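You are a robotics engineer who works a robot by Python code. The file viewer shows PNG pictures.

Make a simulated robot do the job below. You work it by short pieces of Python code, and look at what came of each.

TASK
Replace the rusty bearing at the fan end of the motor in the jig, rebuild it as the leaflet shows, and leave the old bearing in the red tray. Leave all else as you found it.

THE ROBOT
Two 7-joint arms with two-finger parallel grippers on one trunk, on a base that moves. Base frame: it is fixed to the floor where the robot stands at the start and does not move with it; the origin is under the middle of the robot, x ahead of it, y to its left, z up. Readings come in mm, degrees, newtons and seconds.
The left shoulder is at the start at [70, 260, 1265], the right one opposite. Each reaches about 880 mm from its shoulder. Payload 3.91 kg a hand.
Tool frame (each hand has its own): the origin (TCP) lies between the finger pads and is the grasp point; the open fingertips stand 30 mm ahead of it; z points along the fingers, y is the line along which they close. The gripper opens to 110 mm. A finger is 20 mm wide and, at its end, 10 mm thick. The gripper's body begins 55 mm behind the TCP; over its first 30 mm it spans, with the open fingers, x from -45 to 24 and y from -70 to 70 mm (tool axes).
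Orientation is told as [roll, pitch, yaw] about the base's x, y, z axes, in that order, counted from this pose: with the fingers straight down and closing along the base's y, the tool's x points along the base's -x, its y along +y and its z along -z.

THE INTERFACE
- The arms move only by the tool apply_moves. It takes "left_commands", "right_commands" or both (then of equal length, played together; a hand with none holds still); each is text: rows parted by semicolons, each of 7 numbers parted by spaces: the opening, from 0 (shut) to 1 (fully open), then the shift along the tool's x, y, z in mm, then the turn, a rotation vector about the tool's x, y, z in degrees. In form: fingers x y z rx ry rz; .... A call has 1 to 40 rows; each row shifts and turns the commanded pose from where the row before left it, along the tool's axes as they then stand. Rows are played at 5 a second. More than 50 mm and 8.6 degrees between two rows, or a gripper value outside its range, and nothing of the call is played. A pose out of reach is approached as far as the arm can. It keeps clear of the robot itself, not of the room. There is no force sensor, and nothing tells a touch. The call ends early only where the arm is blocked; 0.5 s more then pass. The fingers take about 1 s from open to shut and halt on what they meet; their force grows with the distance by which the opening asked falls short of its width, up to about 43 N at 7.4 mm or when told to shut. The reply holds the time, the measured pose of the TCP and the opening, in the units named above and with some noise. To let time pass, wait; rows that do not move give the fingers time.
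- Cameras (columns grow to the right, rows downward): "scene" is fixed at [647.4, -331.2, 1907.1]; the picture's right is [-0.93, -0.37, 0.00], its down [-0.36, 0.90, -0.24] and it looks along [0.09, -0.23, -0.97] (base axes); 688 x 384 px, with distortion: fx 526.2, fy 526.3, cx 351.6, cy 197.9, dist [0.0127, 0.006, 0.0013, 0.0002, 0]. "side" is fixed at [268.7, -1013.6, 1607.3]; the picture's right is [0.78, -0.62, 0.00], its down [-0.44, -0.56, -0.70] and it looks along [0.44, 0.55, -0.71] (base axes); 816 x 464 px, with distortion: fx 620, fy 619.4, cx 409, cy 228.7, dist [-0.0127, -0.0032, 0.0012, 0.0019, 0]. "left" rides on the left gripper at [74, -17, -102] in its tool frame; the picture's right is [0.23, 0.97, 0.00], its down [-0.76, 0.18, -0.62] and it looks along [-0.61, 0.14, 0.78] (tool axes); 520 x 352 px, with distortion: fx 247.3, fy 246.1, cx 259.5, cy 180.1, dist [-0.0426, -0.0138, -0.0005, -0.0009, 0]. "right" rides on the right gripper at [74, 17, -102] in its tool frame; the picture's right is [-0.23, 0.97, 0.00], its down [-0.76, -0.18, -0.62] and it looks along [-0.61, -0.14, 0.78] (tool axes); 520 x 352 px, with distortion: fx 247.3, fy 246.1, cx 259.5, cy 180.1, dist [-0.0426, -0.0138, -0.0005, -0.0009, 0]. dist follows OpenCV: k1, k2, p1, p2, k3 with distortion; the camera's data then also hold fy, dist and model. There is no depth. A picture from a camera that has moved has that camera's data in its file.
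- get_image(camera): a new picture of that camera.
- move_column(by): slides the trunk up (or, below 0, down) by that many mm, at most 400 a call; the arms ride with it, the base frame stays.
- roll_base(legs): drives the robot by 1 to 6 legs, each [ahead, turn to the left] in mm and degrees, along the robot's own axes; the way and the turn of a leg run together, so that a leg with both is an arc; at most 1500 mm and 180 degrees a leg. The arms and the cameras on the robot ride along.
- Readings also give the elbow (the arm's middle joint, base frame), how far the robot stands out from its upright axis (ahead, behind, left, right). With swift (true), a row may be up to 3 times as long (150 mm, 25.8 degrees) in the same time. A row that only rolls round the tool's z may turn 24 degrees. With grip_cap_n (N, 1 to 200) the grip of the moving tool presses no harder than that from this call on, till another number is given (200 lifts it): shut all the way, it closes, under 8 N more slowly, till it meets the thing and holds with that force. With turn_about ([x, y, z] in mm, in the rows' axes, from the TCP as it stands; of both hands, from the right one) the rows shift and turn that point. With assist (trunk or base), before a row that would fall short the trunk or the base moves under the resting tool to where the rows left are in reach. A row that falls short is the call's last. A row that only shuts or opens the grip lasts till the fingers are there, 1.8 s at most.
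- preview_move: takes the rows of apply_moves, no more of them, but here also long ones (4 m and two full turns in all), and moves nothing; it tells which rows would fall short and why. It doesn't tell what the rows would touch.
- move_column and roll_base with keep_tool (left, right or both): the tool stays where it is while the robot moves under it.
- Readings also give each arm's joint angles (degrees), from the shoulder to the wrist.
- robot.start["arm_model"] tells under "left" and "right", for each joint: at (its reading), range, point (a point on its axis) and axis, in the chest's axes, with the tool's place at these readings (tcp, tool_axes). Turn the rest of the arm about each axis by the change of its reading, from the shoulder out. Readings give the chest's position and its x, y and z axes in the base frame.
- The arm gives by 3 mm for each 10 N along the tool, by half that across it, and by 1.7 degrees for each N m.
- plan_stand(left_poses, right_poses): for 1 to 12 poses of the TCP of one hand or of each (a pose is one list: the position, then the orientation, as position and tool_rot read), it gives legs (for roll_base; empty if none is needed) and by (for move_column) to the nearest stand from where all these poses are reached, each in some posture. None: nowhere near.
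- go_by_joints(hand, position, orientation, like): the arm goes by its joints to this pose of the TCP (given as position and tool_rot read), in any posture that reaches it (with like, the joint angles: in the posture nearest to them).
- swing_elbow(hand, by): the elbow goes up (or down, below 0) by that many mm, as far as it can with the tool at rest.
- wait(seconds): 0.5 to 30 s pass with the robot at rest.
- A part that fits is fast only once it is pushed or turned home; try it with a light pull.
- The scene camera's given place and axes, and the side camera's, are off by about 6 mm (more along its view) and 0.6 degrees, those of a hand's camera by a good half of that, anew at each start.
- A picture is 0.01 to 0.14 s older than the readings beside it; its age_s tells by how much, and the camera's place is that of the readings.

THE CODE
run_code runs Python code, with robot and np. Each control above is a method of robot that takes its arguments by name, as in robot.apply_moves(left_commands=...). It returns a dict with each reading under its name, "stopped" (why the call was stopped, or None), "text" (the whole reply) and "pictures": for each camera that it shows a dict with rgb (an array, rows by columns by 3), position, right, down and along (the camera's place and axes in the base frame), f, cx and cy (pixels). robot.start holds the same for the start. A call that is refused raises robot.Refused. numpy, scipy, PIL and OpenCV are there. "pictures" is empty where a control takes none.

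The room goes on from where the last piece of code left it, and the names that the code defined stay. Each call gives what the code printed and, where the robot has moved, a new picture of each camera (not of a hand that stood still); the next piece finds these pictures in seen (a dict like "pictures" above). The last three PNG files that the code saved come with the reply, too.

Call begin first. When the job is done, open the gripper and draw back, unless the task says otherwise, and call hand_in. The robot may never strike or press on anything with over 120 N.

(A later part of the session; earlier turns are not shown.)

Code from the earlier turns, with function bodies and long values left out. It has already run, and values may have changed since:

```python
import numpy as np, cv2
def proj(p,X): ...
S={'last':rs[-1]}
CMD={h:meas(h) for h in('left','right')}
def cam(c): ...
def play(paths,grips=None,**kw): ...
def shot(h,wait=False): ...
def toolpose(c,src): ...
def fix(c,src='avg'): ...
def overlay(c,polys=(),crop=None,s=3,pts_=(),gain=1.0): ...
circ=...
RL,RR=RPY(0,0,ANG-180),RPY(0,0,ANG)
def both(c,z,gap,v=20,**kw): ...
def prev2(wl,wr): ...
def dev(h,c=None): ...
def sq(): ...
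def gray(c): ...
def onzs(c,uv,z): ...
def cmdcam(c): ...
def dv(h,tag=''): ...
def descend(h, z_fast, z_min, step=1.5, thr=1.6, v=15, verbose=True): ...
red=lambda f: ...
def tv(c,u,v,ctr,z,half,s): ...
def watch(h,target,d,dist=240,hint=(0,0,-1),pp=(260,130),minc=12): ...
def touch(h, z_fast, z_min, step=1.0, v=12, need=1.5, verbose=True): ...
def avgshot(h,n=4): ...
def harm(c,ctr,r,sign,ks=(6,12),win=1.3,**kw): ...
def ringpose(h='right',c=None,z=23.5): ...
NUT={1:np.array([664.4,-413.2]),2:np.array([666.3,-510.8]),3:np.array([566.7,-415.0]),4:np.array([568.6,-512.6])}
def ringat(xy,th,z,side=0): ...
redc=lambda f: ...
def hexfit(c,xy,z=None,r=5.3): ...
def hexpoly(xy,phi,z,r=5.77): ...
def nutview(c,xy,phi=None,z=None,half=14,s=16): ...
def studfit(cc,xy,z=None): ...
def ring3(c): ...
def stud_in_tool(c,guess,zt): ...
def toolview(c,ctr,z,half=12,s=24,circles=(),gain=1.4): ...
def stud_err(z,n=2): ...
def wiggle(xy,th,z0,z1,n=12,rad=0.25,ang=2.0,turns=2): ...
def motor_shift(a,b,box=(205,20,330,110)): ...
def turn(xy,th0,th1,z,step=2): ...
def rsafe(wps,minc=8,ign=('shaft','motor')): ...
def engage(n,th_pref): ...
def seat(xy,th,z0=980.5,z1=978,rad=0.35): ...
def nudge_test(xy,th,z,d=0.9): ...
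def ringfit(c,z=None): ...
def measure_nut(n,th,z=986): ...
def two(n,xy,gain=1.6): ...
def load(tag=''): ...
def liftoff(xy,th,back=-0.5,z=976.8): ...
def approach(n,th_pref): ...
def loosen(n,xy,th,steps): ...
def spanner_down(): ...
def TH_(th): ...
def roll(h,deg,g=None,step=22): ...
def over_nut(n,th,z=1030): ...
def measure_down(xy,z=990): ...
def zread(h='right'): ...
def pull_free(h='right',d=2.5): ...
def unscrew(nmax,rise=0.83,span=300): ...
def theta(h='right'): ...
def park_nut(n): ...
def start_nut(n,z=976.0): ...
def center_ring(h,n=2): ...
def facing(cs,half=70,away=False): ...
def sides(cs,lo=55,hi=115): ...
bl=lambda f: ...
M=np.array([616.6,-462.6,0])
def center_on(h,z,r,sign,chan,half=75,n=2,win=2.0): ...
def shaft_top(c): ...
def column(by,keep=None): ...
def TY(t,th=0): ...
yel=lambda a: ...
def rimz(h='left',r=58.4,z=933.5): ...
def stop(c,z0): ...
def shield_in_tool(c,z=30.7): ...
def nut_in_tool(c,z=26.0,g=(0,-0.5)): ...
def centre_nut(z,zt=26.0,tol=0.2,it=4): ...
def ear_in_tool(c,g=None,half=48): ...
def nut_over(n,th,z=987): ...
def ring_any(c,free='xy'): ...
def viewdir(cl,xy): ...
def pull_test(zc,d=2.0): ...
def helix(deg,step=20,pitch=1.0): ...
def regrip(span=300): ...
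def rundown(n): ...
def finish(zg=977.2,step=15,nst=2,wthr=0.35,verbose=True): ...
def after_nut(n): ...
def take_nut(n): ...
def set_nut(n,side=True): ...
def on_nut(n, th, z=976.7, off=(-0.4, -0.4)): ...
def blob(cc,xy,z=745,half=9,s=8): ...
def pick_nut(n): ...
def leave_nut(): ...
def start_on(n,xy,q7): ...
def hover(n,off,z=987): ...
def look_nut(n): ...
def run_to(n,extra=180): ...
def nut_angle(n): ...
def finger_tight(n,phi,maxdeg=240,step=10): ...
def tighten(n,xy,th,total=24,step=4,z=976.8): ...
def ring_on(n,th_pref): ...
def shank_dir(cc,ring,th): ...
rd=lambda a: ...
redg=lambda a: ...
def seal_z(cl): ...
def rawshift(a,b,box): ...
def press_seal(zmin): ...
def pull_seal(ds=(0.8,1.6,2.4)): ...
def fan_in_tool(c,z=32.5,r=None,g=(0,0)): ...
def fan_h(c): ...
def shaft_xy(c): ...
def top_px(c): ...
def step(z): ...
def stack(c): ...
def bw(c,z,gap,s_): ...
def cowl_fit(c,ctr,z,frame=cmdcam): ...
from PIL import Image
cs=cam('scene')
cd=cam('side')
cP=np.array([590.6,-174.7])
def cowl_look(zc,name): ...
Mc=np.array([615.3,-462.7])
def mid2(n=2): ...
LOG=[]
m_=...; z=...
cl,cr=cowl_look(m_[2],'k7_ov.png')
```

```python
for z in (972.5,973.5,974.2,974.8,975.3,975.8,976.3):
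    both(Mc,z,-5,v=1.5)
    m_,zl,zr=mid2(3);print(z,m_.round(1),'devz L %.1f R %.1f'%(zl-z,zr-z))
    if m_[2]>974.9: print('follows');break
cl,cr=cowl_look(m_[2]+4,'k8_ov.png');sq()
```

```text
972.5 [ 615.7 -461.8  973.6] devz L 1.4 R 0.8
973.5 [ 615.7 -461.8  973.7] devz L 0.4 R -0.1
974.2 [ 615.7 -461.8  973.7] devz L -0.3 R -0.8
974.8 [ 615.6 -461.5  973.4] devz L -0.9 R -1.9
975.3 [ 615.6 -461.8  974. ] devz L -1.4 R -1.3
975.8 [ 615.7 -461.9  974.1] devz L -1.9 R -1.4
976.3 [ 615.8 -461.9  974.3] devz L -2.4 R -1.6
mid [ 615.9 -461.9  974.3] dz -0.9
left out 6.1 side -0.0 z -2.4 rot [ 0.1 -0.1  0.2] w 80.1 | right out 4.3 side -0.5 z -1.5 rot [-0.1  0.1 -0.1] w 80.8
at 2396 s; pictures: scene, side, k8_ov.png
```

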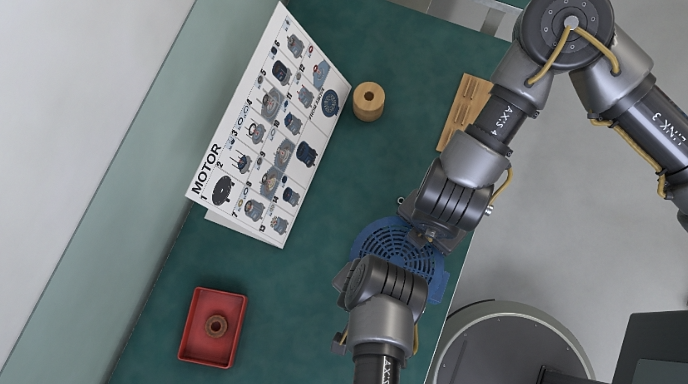

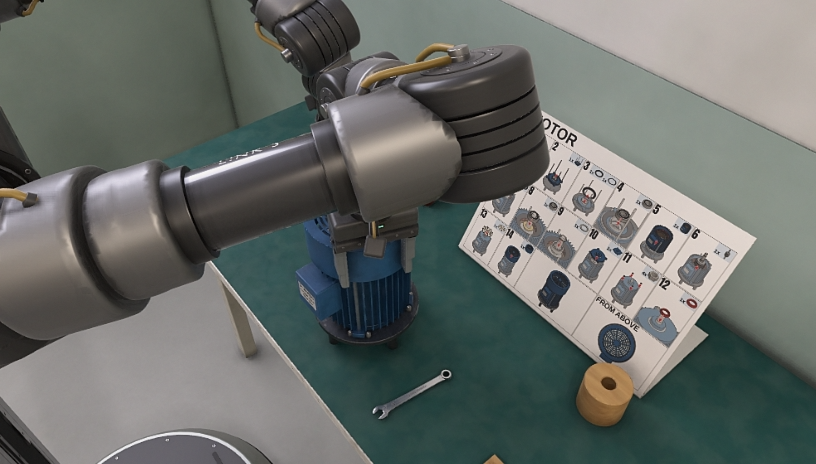

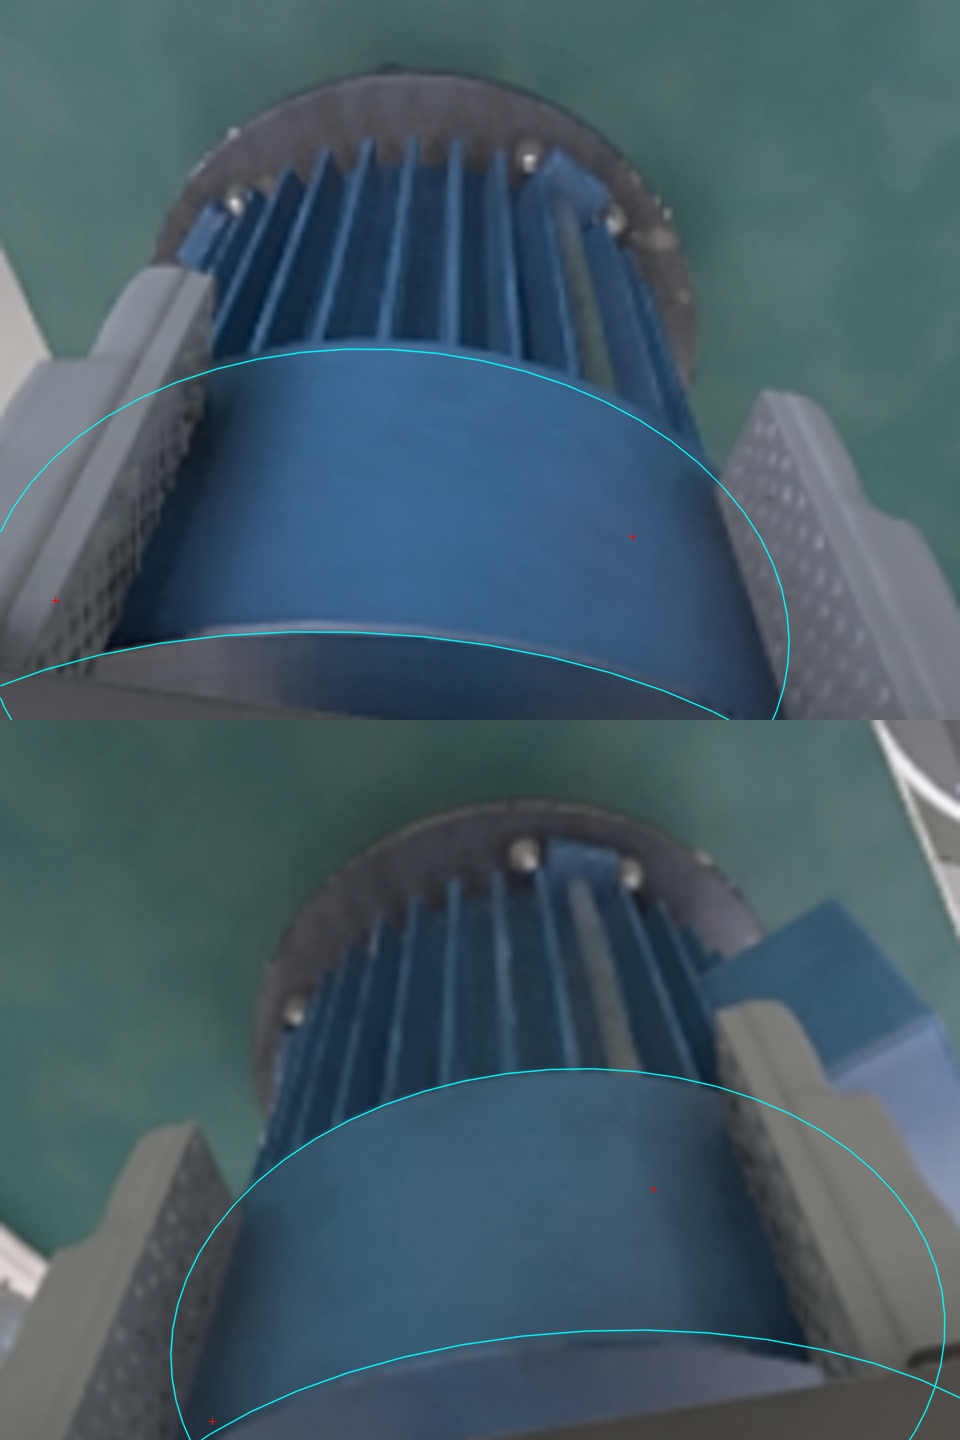

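```python
for z in (973.5,972,970.7):
    both(Mc,z,-5,v=1.5)
    m_,zl,zr=mid2(2);print(z,m_.round(1),'devz L %.1f R %.1f'%(zl-z,zr-z))
zc_=m_[2]
both(Mc,zc_-0.3,-5,v=1.5);sq()
both(Mc,zc_-0.3,-2,v=1.5);both(Mc,zc_-0.3,2,v=1.5);sq();both(Mc,zc_,14,v=4);sq()
both(Mc,1055,14,v=15);sq()
cl=avgshot('left');cr=avgshot('right');ims=[]
for c_ in (cl,cr):
    print(c_['hand'],cowl_fit(c_,M[:2],998.7,frame=fix))
    ims.append(overlay(fix(c_),[(circ(np.r_[616.4,-462.8,935.5],81.5),(0,255,255)),(circ(np.r_[616.4,-462.8,998.7],81.5),(0,255,255))],crop=(140,50,380,250),s=4,gain=1.3))
Image.fromarray(np.vstack(ims)).save('k9_ov.png')
```

```text
973.5 [ 615.9 -461.8  974.4] devz L 0.4 R 1.4
972 [ 616.1 -461.7  974.1] devz L 1.9 R 2.4
970.7 [ 615.7 -461.7  973.3] devz L 2.8 R 2.4
left out 5.6 side -0.2 z 0.4 rot [ 0.1 -0.1  0.1] w 80.1 | right out 3.9 side 0.2 z -0.1 rot [-0.1  0.1 -0.2] w 80.6
left out 0.3 side 0.4 z 0.4 rot [-0.  -0.1  0.1] w 79.6 | right out 0.1 side -0.8 z 0.4 rot [ 0.1 -0.   0. ] w 80.0
left out 0.2 side -0.0 z 1.2 rot [-0.  -0.1  0. ] w 79.6 | right out -0.4 side -0.3 z 0.0 rot [ 0.1 -0.  -0.1] w 80.0
left out 0.8 side -0.2 z 0.7 rot [-0.1 -0.1  0.1] w 79.6 | right out -0.3 side -1.6 z 1.2 rot [ 0.1  0.  -0.1] w 80.0
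left (array([ 616.89, -461.17,  998.7 ,   81.5 ]), 0.13, 48)
right (array([ 617.27, -462.76,  998.7 ,   81.5 ]), 0.21, 46)
at 2406 s; pictures: scene, right, left, side, k9_ov.png
```

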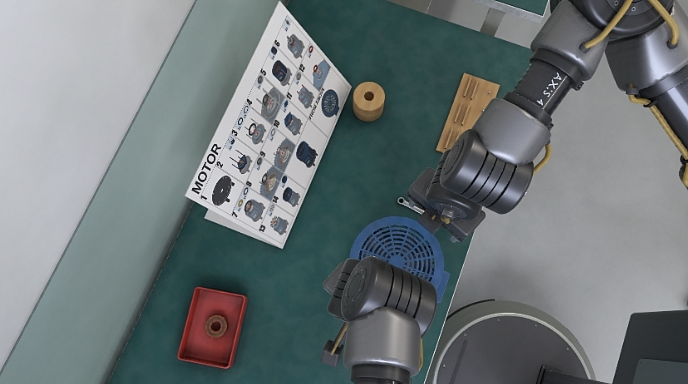

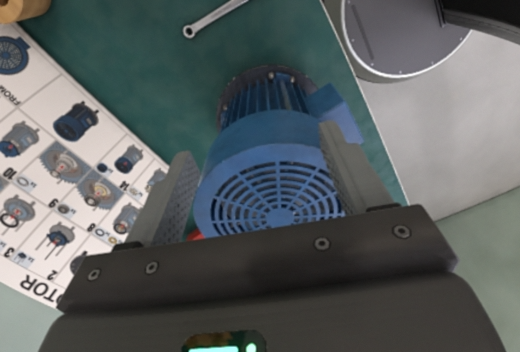

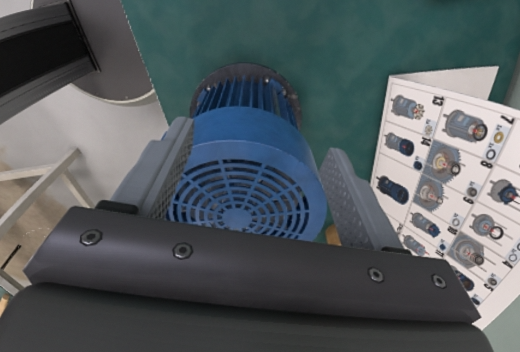

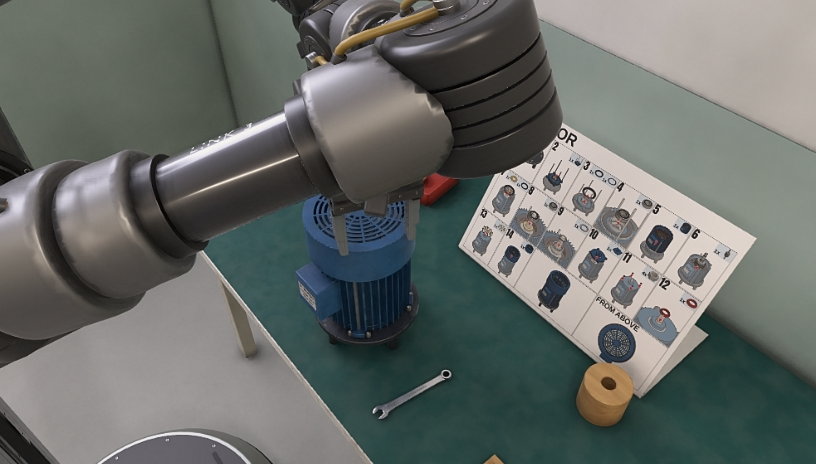

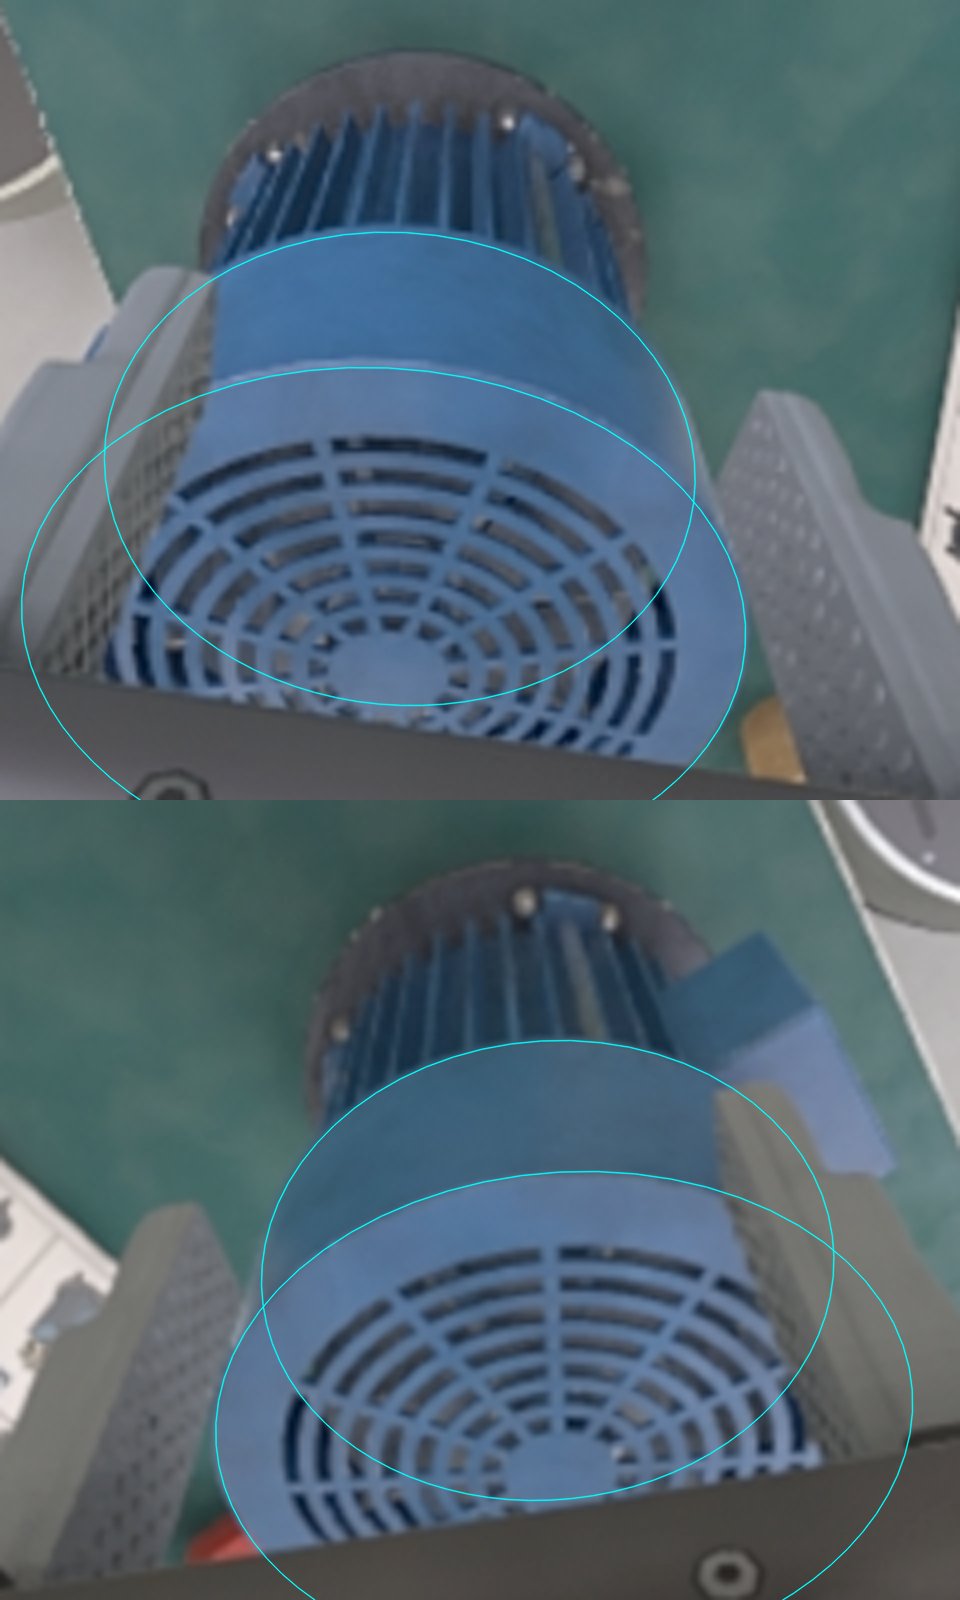

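```python
both(Mc,1075,14,v=20)
prev2([(bw((560,-170),1075,30,1),RL)],[(bw((560,-170),1075,30,-1),RR)])
both(cP,1075,20,v=35)
def avgfix(n,k=6):
    c=cam(n);acc=c['rgb'].astype('f4')
    for i in range(k-1): acc+=cam(n)['rgb']
    c['rgb']=np.round(acc/k).astype('u1');return c
S['last']=robot.wait(seconds=0.5)
cd=avgfix('side');cs=avgfix('scene')
s0d=robot.start['pictures']['side']['rgb'];s0s=robot.start['pictures']['scene']['rgb']
def pair(a,b,box,s):
    x0,y0,x1,y1=box
    A=cv2.resize(a[y0:y1,x0:x1],None,fx=s,fy=s,interpolation=cv2.INTER_CUBIC);B=cv2.resize(b[y0:y1,x0:x1],None,fx=s,fy=s,interpolation=cv2.INTER_CUBIC)
    D=np.clip(np.abs(A.astype('i4')-B.astype('i4'))*3,0,255).astype('u1')
    return np.hstack([A,B,D])
Image.fromarray(pair(s0d,cd['rgb'],(285,175,435,360),3.5)).save('kA_side.png')
Image.fromarray(pair(s0s,cs['rgb'],(335,195,465,330),4)).save('kA_scene.png')
Image.fromarray(np.vstack([s0d,cd['rgb']])).save('kA_all.png')
```

```text
Traceback (most recent call last):
  File "code213", line 2, in <module>
    prev2([(bw((560,-170),1075,30,1),RL)],[(bw((560,-170),1075,30,-1),RR)])
    ~~~~~^^^^^^^^^^^^^^^^^^^^^^^^^^^^^^^^^^^^^^^^^^^^^^^^^^^^^^^^^^^^^^^^^^
  File "code28", line 16, in prev2
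    r=robot.preview_move(left_commands='; '.join(rows_of(CMD['left'],a,[GR['left']]*len(a))),right_commands='; '.join(rows_of(CMD['right'],b,[GR['right']]*len(b))));print(r['text'])
Refused: give rows for one hand, or as many for the one as for the other
at 2407 s; pictures: scene, right, left, side
```

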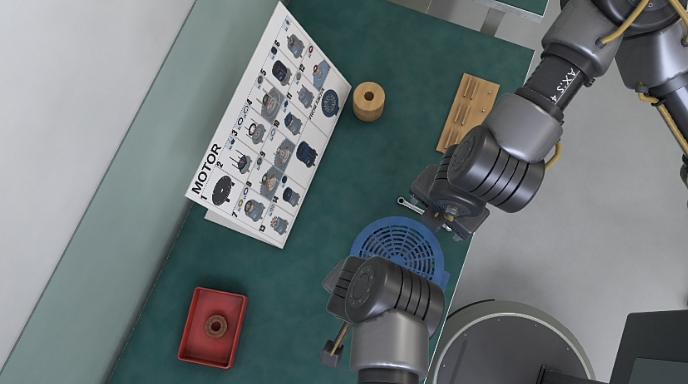

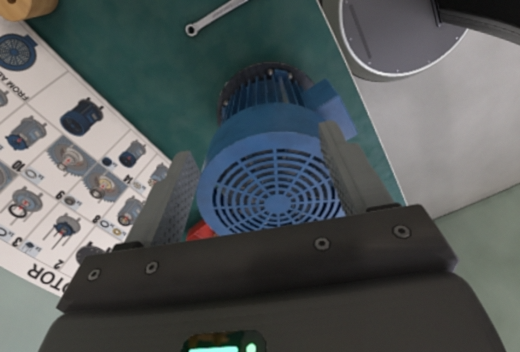

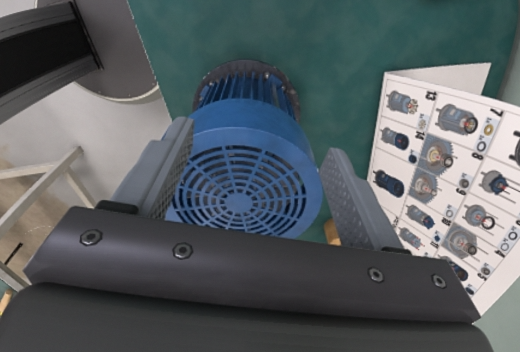

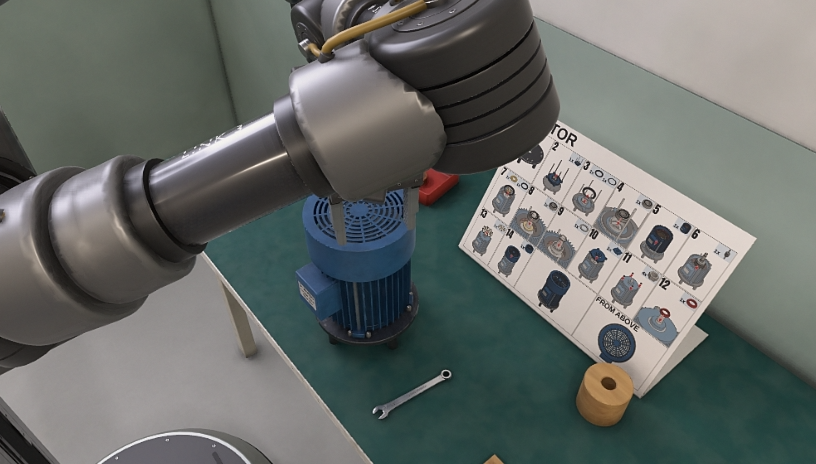

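```python
both(cP,1068,14,v=35)
def avgfix(n,k=6):
    c=cam(n);acc=c['rgb'].astype('f4')
    for i in range(k-1): acc+=cam(n)['rgb']
    c['rgb']=np.round(acc/k).astype('u1');return c
S['last']=robot.wait(seconds=0.5)
cd=avgfix('side');cs=avgfix('scene')
s0d=robot.start['pictures']['side']['rgb'];s0s=robot.start['pictures']['scene']['rgb']
def pair(a,b,box,s):
    x0,y0,x1,y1=box
    A=cv2.resize(a[y0:y1,x0:x1],None,fx=s,fy=s,interpolation=cv2.INTER_CUBIC);B=cv2.resize(b[y0:y1,x0:x1],None,fx=s,fy=s,interpolation=cv2.INTER_CUBIC)
    D=np.clip(np.abs(A.astype('i4')-B.astype('i4'))*3,0,255).astype('u1')
    return np.hstack([A,B,D])
Image.fromarray(pair(s0d,cd['rgb'],(285,175,435,360),3.5)).save('kA_side.png')
Image.fromarray(pair(s0s,cs['rgb'],(335,195,465,330),4)).save('kA_scene.png')
Image.fromarray(np.vstack([s0d,cd['rgb']])).save('kA_all.png')
```

```text
at 2411 s; pictures: scene, right, left, side, kA_side.png, kA_scene.png, kA_all.png
```

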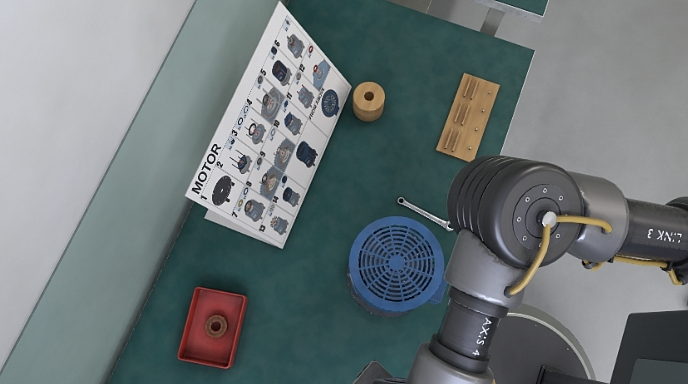

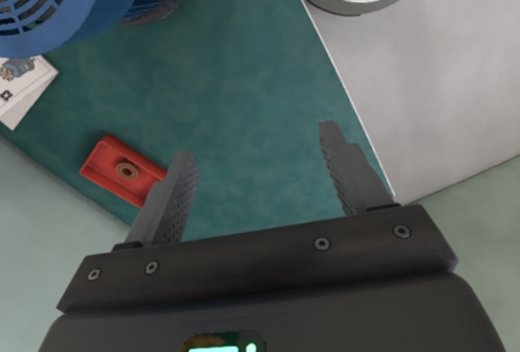

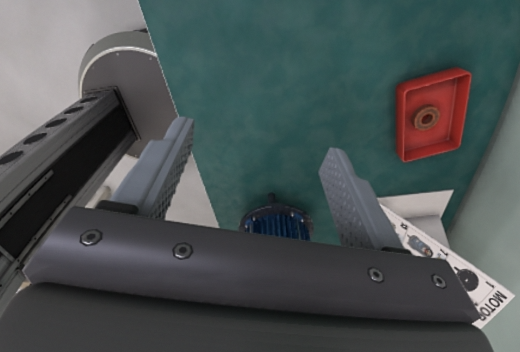

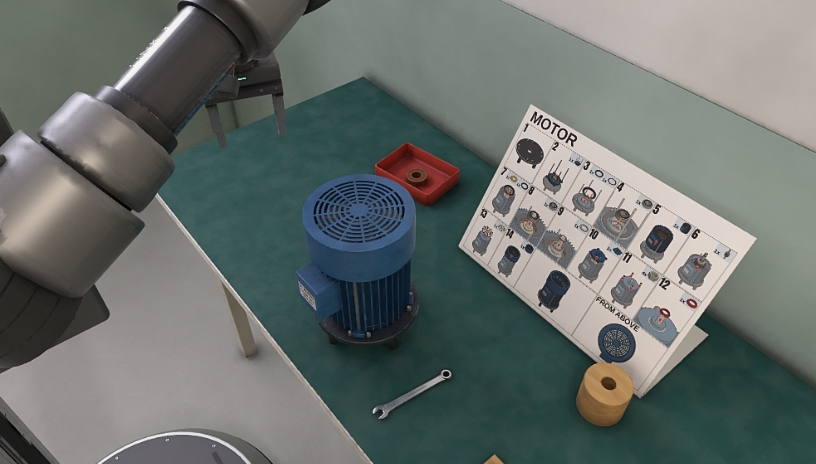

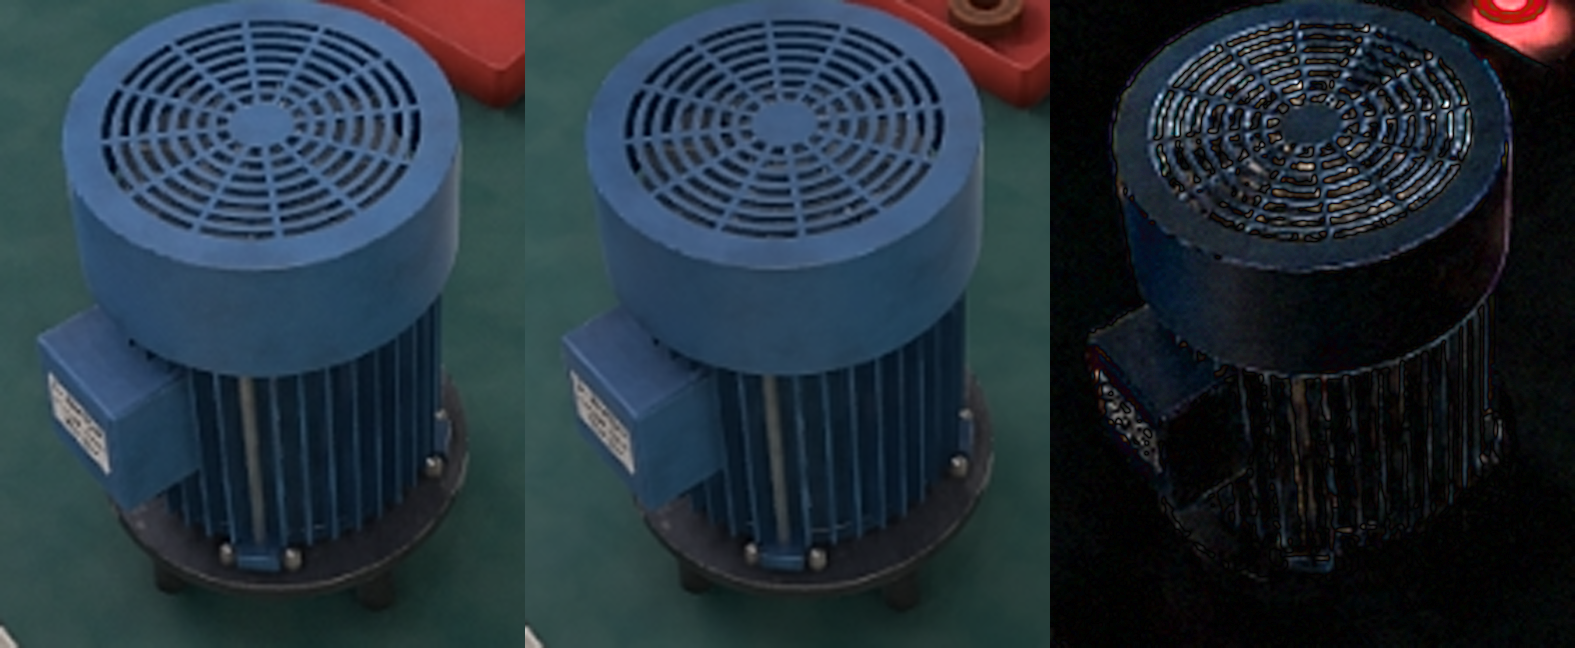

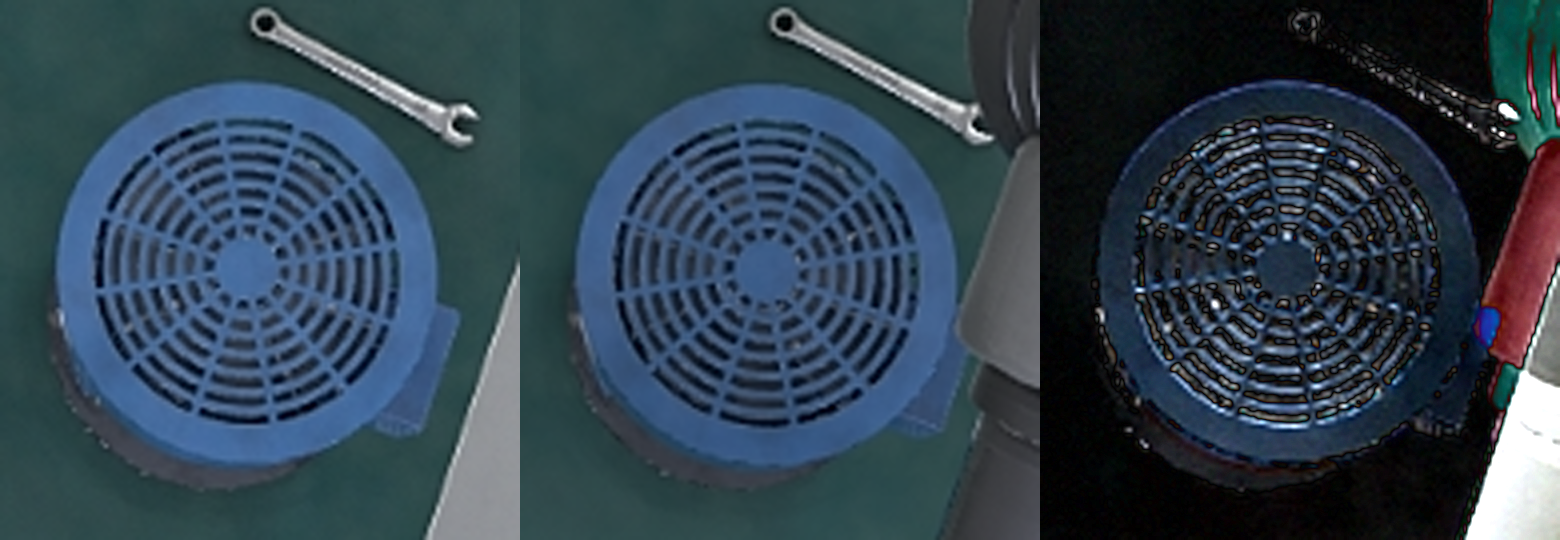

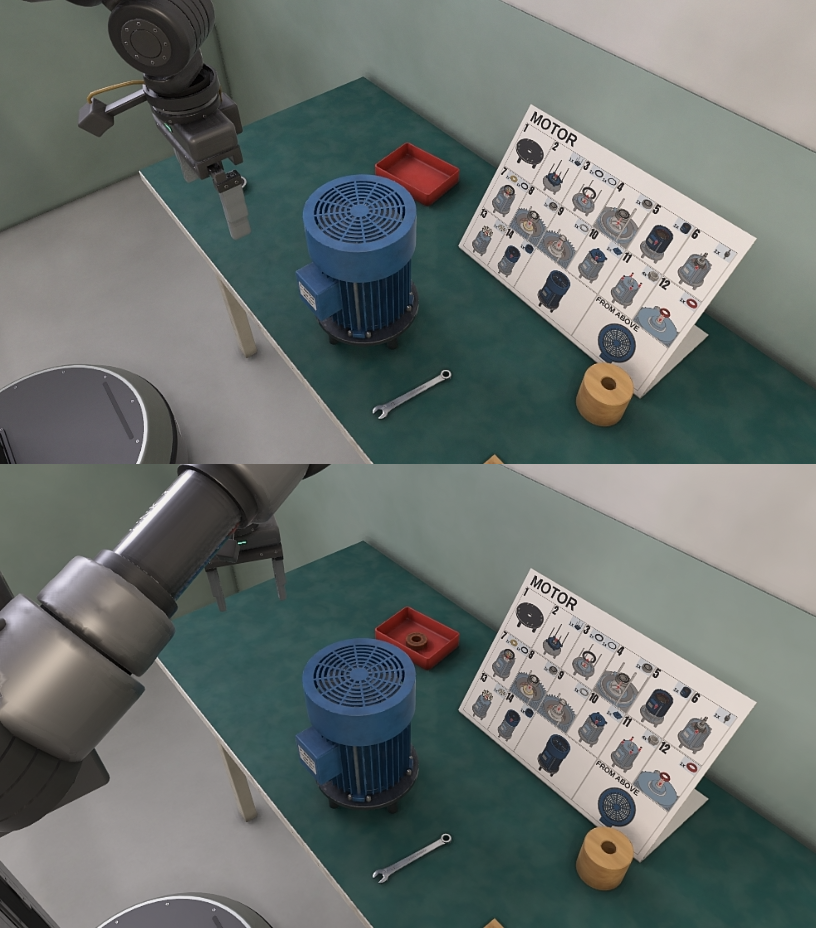

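```python
X0=np.array([616.4,-462.8,998.7])
A_=[];b_=[]
for nm,now in (('side',cd),('scene',cs)):
    ref_=robot.start['pictures'][nm]
    g0=cv2.GaussianBlur(ref_['rgb'][...,2].astype('f4'),(0,0),0.8);g1=cv2.GaussianBlur(now['rgb'][...,2].astype('f4'),(0,0),0.8)
    msk=np.zeros(g0.shape,'u1');cv2.fillPoly(msk,[np.round(proj(now,circ(X0,84))).astype('i4')],1)
    Wm=np.eye(2,3,dtype='f4');cc_,Wm=cv2.findTransformECC(g0,g1,Wm,cv2.MOTION_TRANSLATION,(3,200,1e-7),msk,1)
    J=np.array([(proj(now,np.array([X0+e_]))[0]-proj(now,np.array([X0]))[0]) for e_ in np.eye(3)]).T
    print(nm,round(cc_,3),Wm[:,2].round(2));A_.append(J);b_.append(Wm[:,2])
print('cowl offset from start, mm',np.linalg.lstsq(np.vstack(A_),np.concatenate(b_),rcond=None)[0].round(2))
print(S['last']['text'][:1500])
```

```text
side 0.981 [-0.59 -0.32]
scene 0.967 [-0.09  0.6 ]
cowl offset from start, mm [-0.25  1.05  0.02]
time_s: 2410.6
left_position: [624.0, -82.3, 1068.1]
left_tool_rot: [0.0, 0.0, -109.9]
left_width: 79.6
left_joint angles: [118.0, 34.0, -119.0, 114.0, -69.3, 15.8, 57.3]
left_elbow: [506.7, 110.3, 1401.7]
right_position: [558.2, -263.1, 1068.4]
right_tool_rot: [0.0, -0.1, 70.0]
right_width: 80.0
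right_joint angles: [113.2, -11.0, -104.3, 96.3, -68.6, 20.5, 128.3]
right_elbow: [543.8, -498.0, 1398.6]
trunk travel left (down, up): [-771.0, 169.0]
robot x, y, heading: [131.7, -334.9, -0.1]
stands out: [549.0, 284.0, 526.0, 327.0]
chest position: [135.5, -336.5, 1261.7]
chest axes: [[1.0, -0.0025, -0.0003], [0.0025, 1.0, 0.0], [0.0003, 0.0, 1.0]]
at 2411 s; pictures: none, as the robot has not moved
```

```python
play({h:[CMD[h]]*3 for h in ('left','right')},{'left':1.0,'right':1.0})
r=robot.roll_base(legs=[[-130,0]]);S['last']=r;print(r['stopped'],r['text'][:900])
S['last']=robot.wait(seconds=2)
cd=avgfix('side',3);cs=avgfix('scene',3)
Image.fromarray(np.vstack([s0s,cs['rgb']])).resize((1032,1152),Image.BICUBIC).save('kB_scene.png')
Image.fromarray(pair(s0s,cs['rgb'],(165,275,265,380),5)).save('kB_tray.png')
```

```text
None time_s: 2414.2
left_position: [492.8, -83.9, 1068.9]
left_tool_rot: [0.1, 0.0, -110.0]
left_width: 109.6
left_joint angles: [117.9, 33.8, -118.9, 114.0, -69.2, 15.8, 57.4]
left_elbow: [374.4, 110.3, 1403.3]
right_position: [427.7, -264.8, 1068.9]
right_tool_rot: [-0.1, -0.1, 70.0]
right_width: 109.8
right_joint angles: [113.1, -10.8, -104.3, 96.5, -68.6, 20.4, 128.2]
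right_elbow: [412.6, -495.5, 1398.9]
trunk travel left (down, up): [-773.0, 167.0]
robot x, y, heading: [7.3, -338.5, -0.3]
stands out: [556.0, 284.0, 525.0, 326.0]
chest position: [3.4, -334.7, 1261.7]
chest axes: [[1.0, -0.0027, 0.0016], [0.0027, 1.0, -0.0001], [-0.0016, 0.0001, 1.0]]
at 2416 s; pictures: scene, right, left, side, kB_scene.png, kB_tray.png
```

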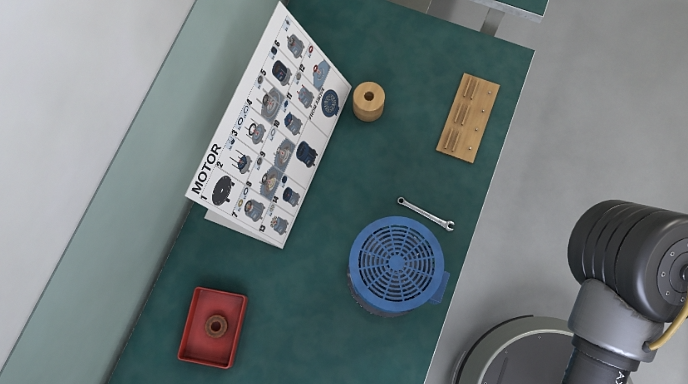

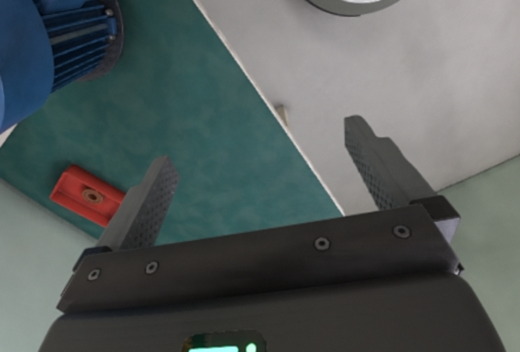

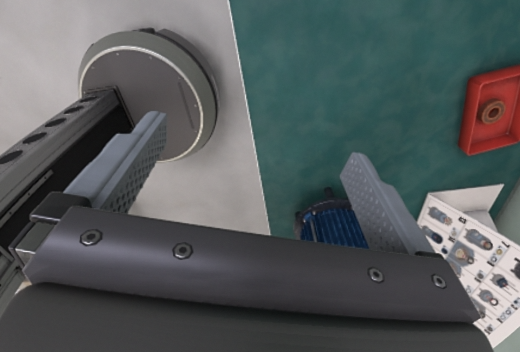

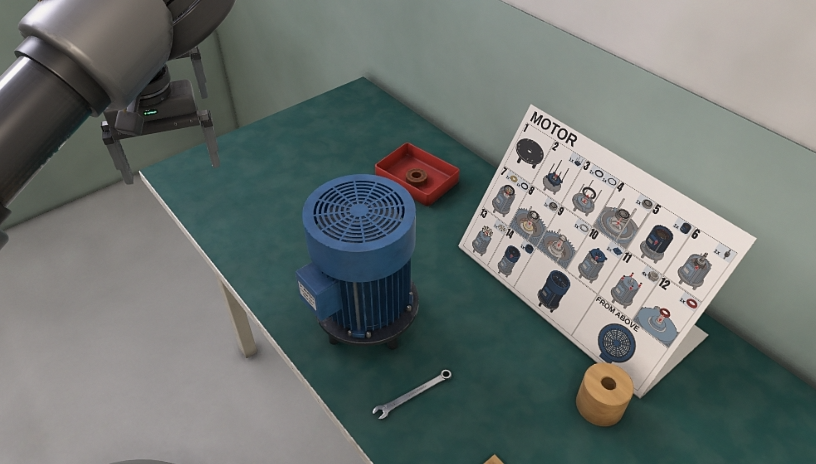

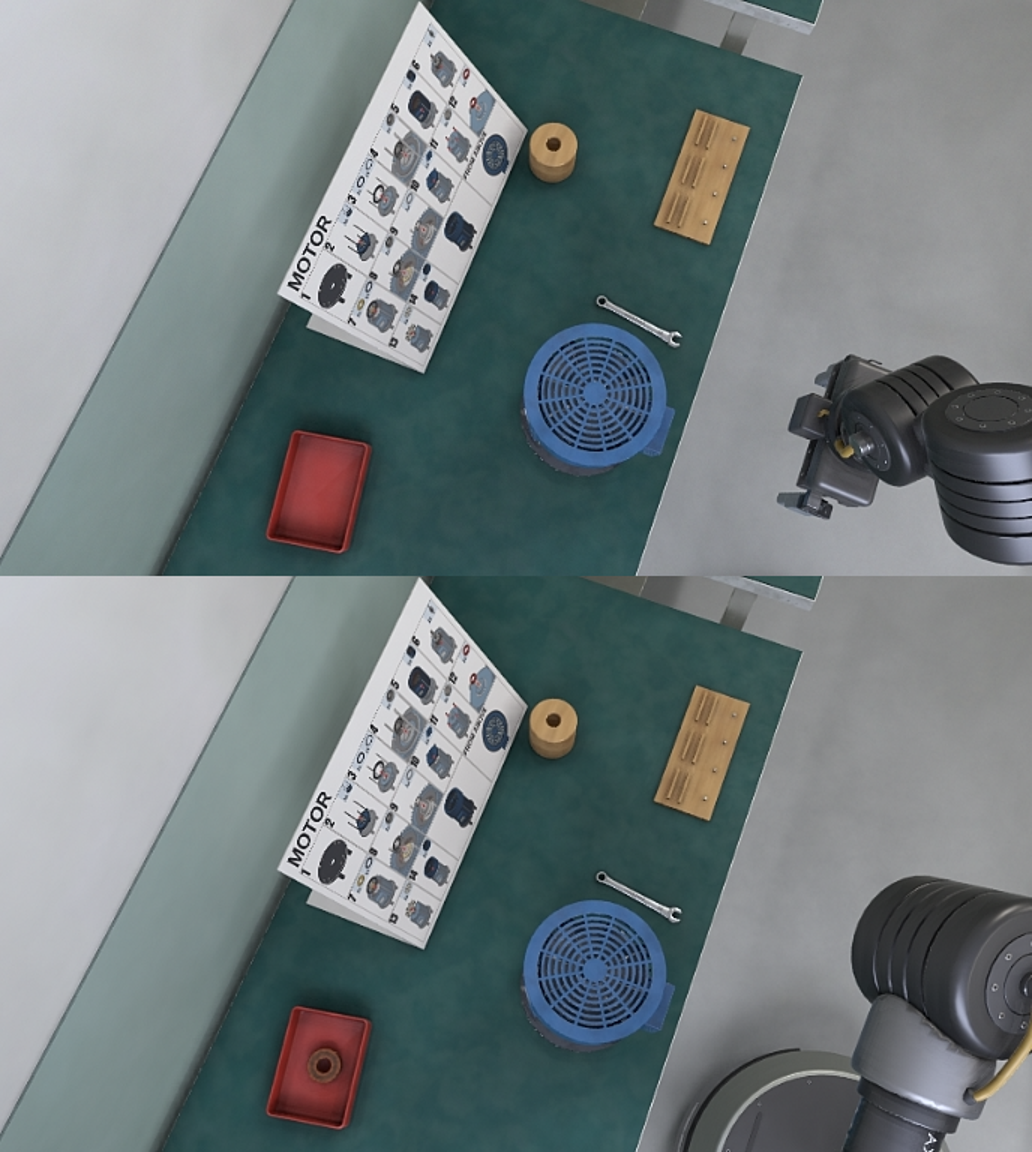

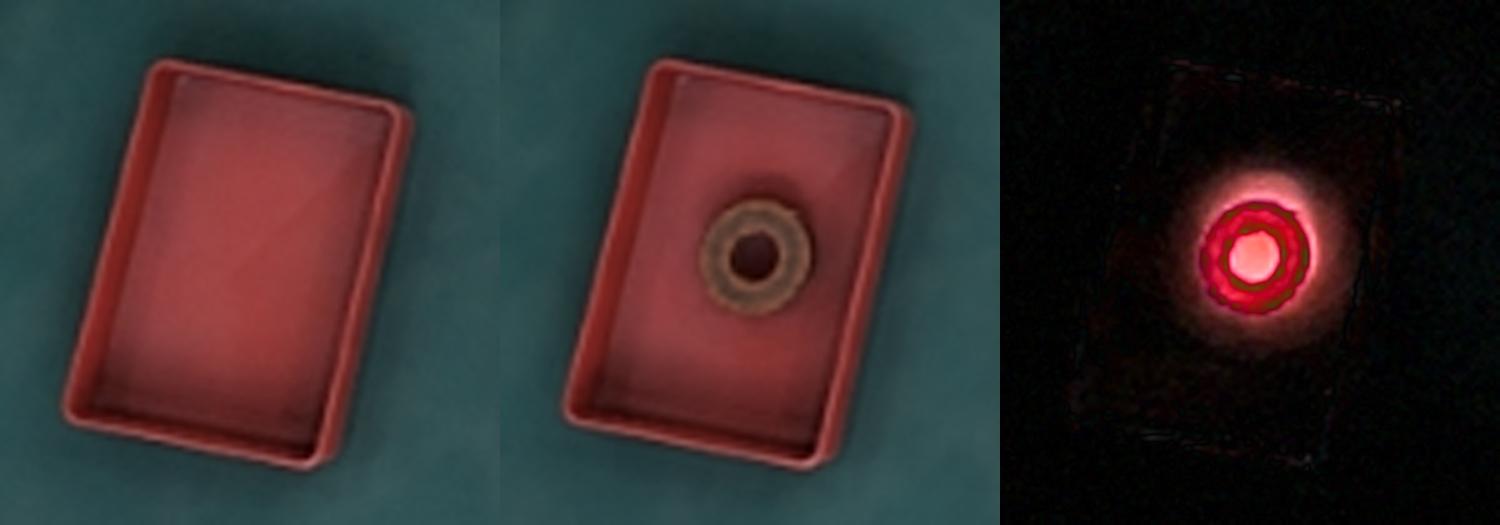

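Request:
hand_in()

```text
Handed in.
```

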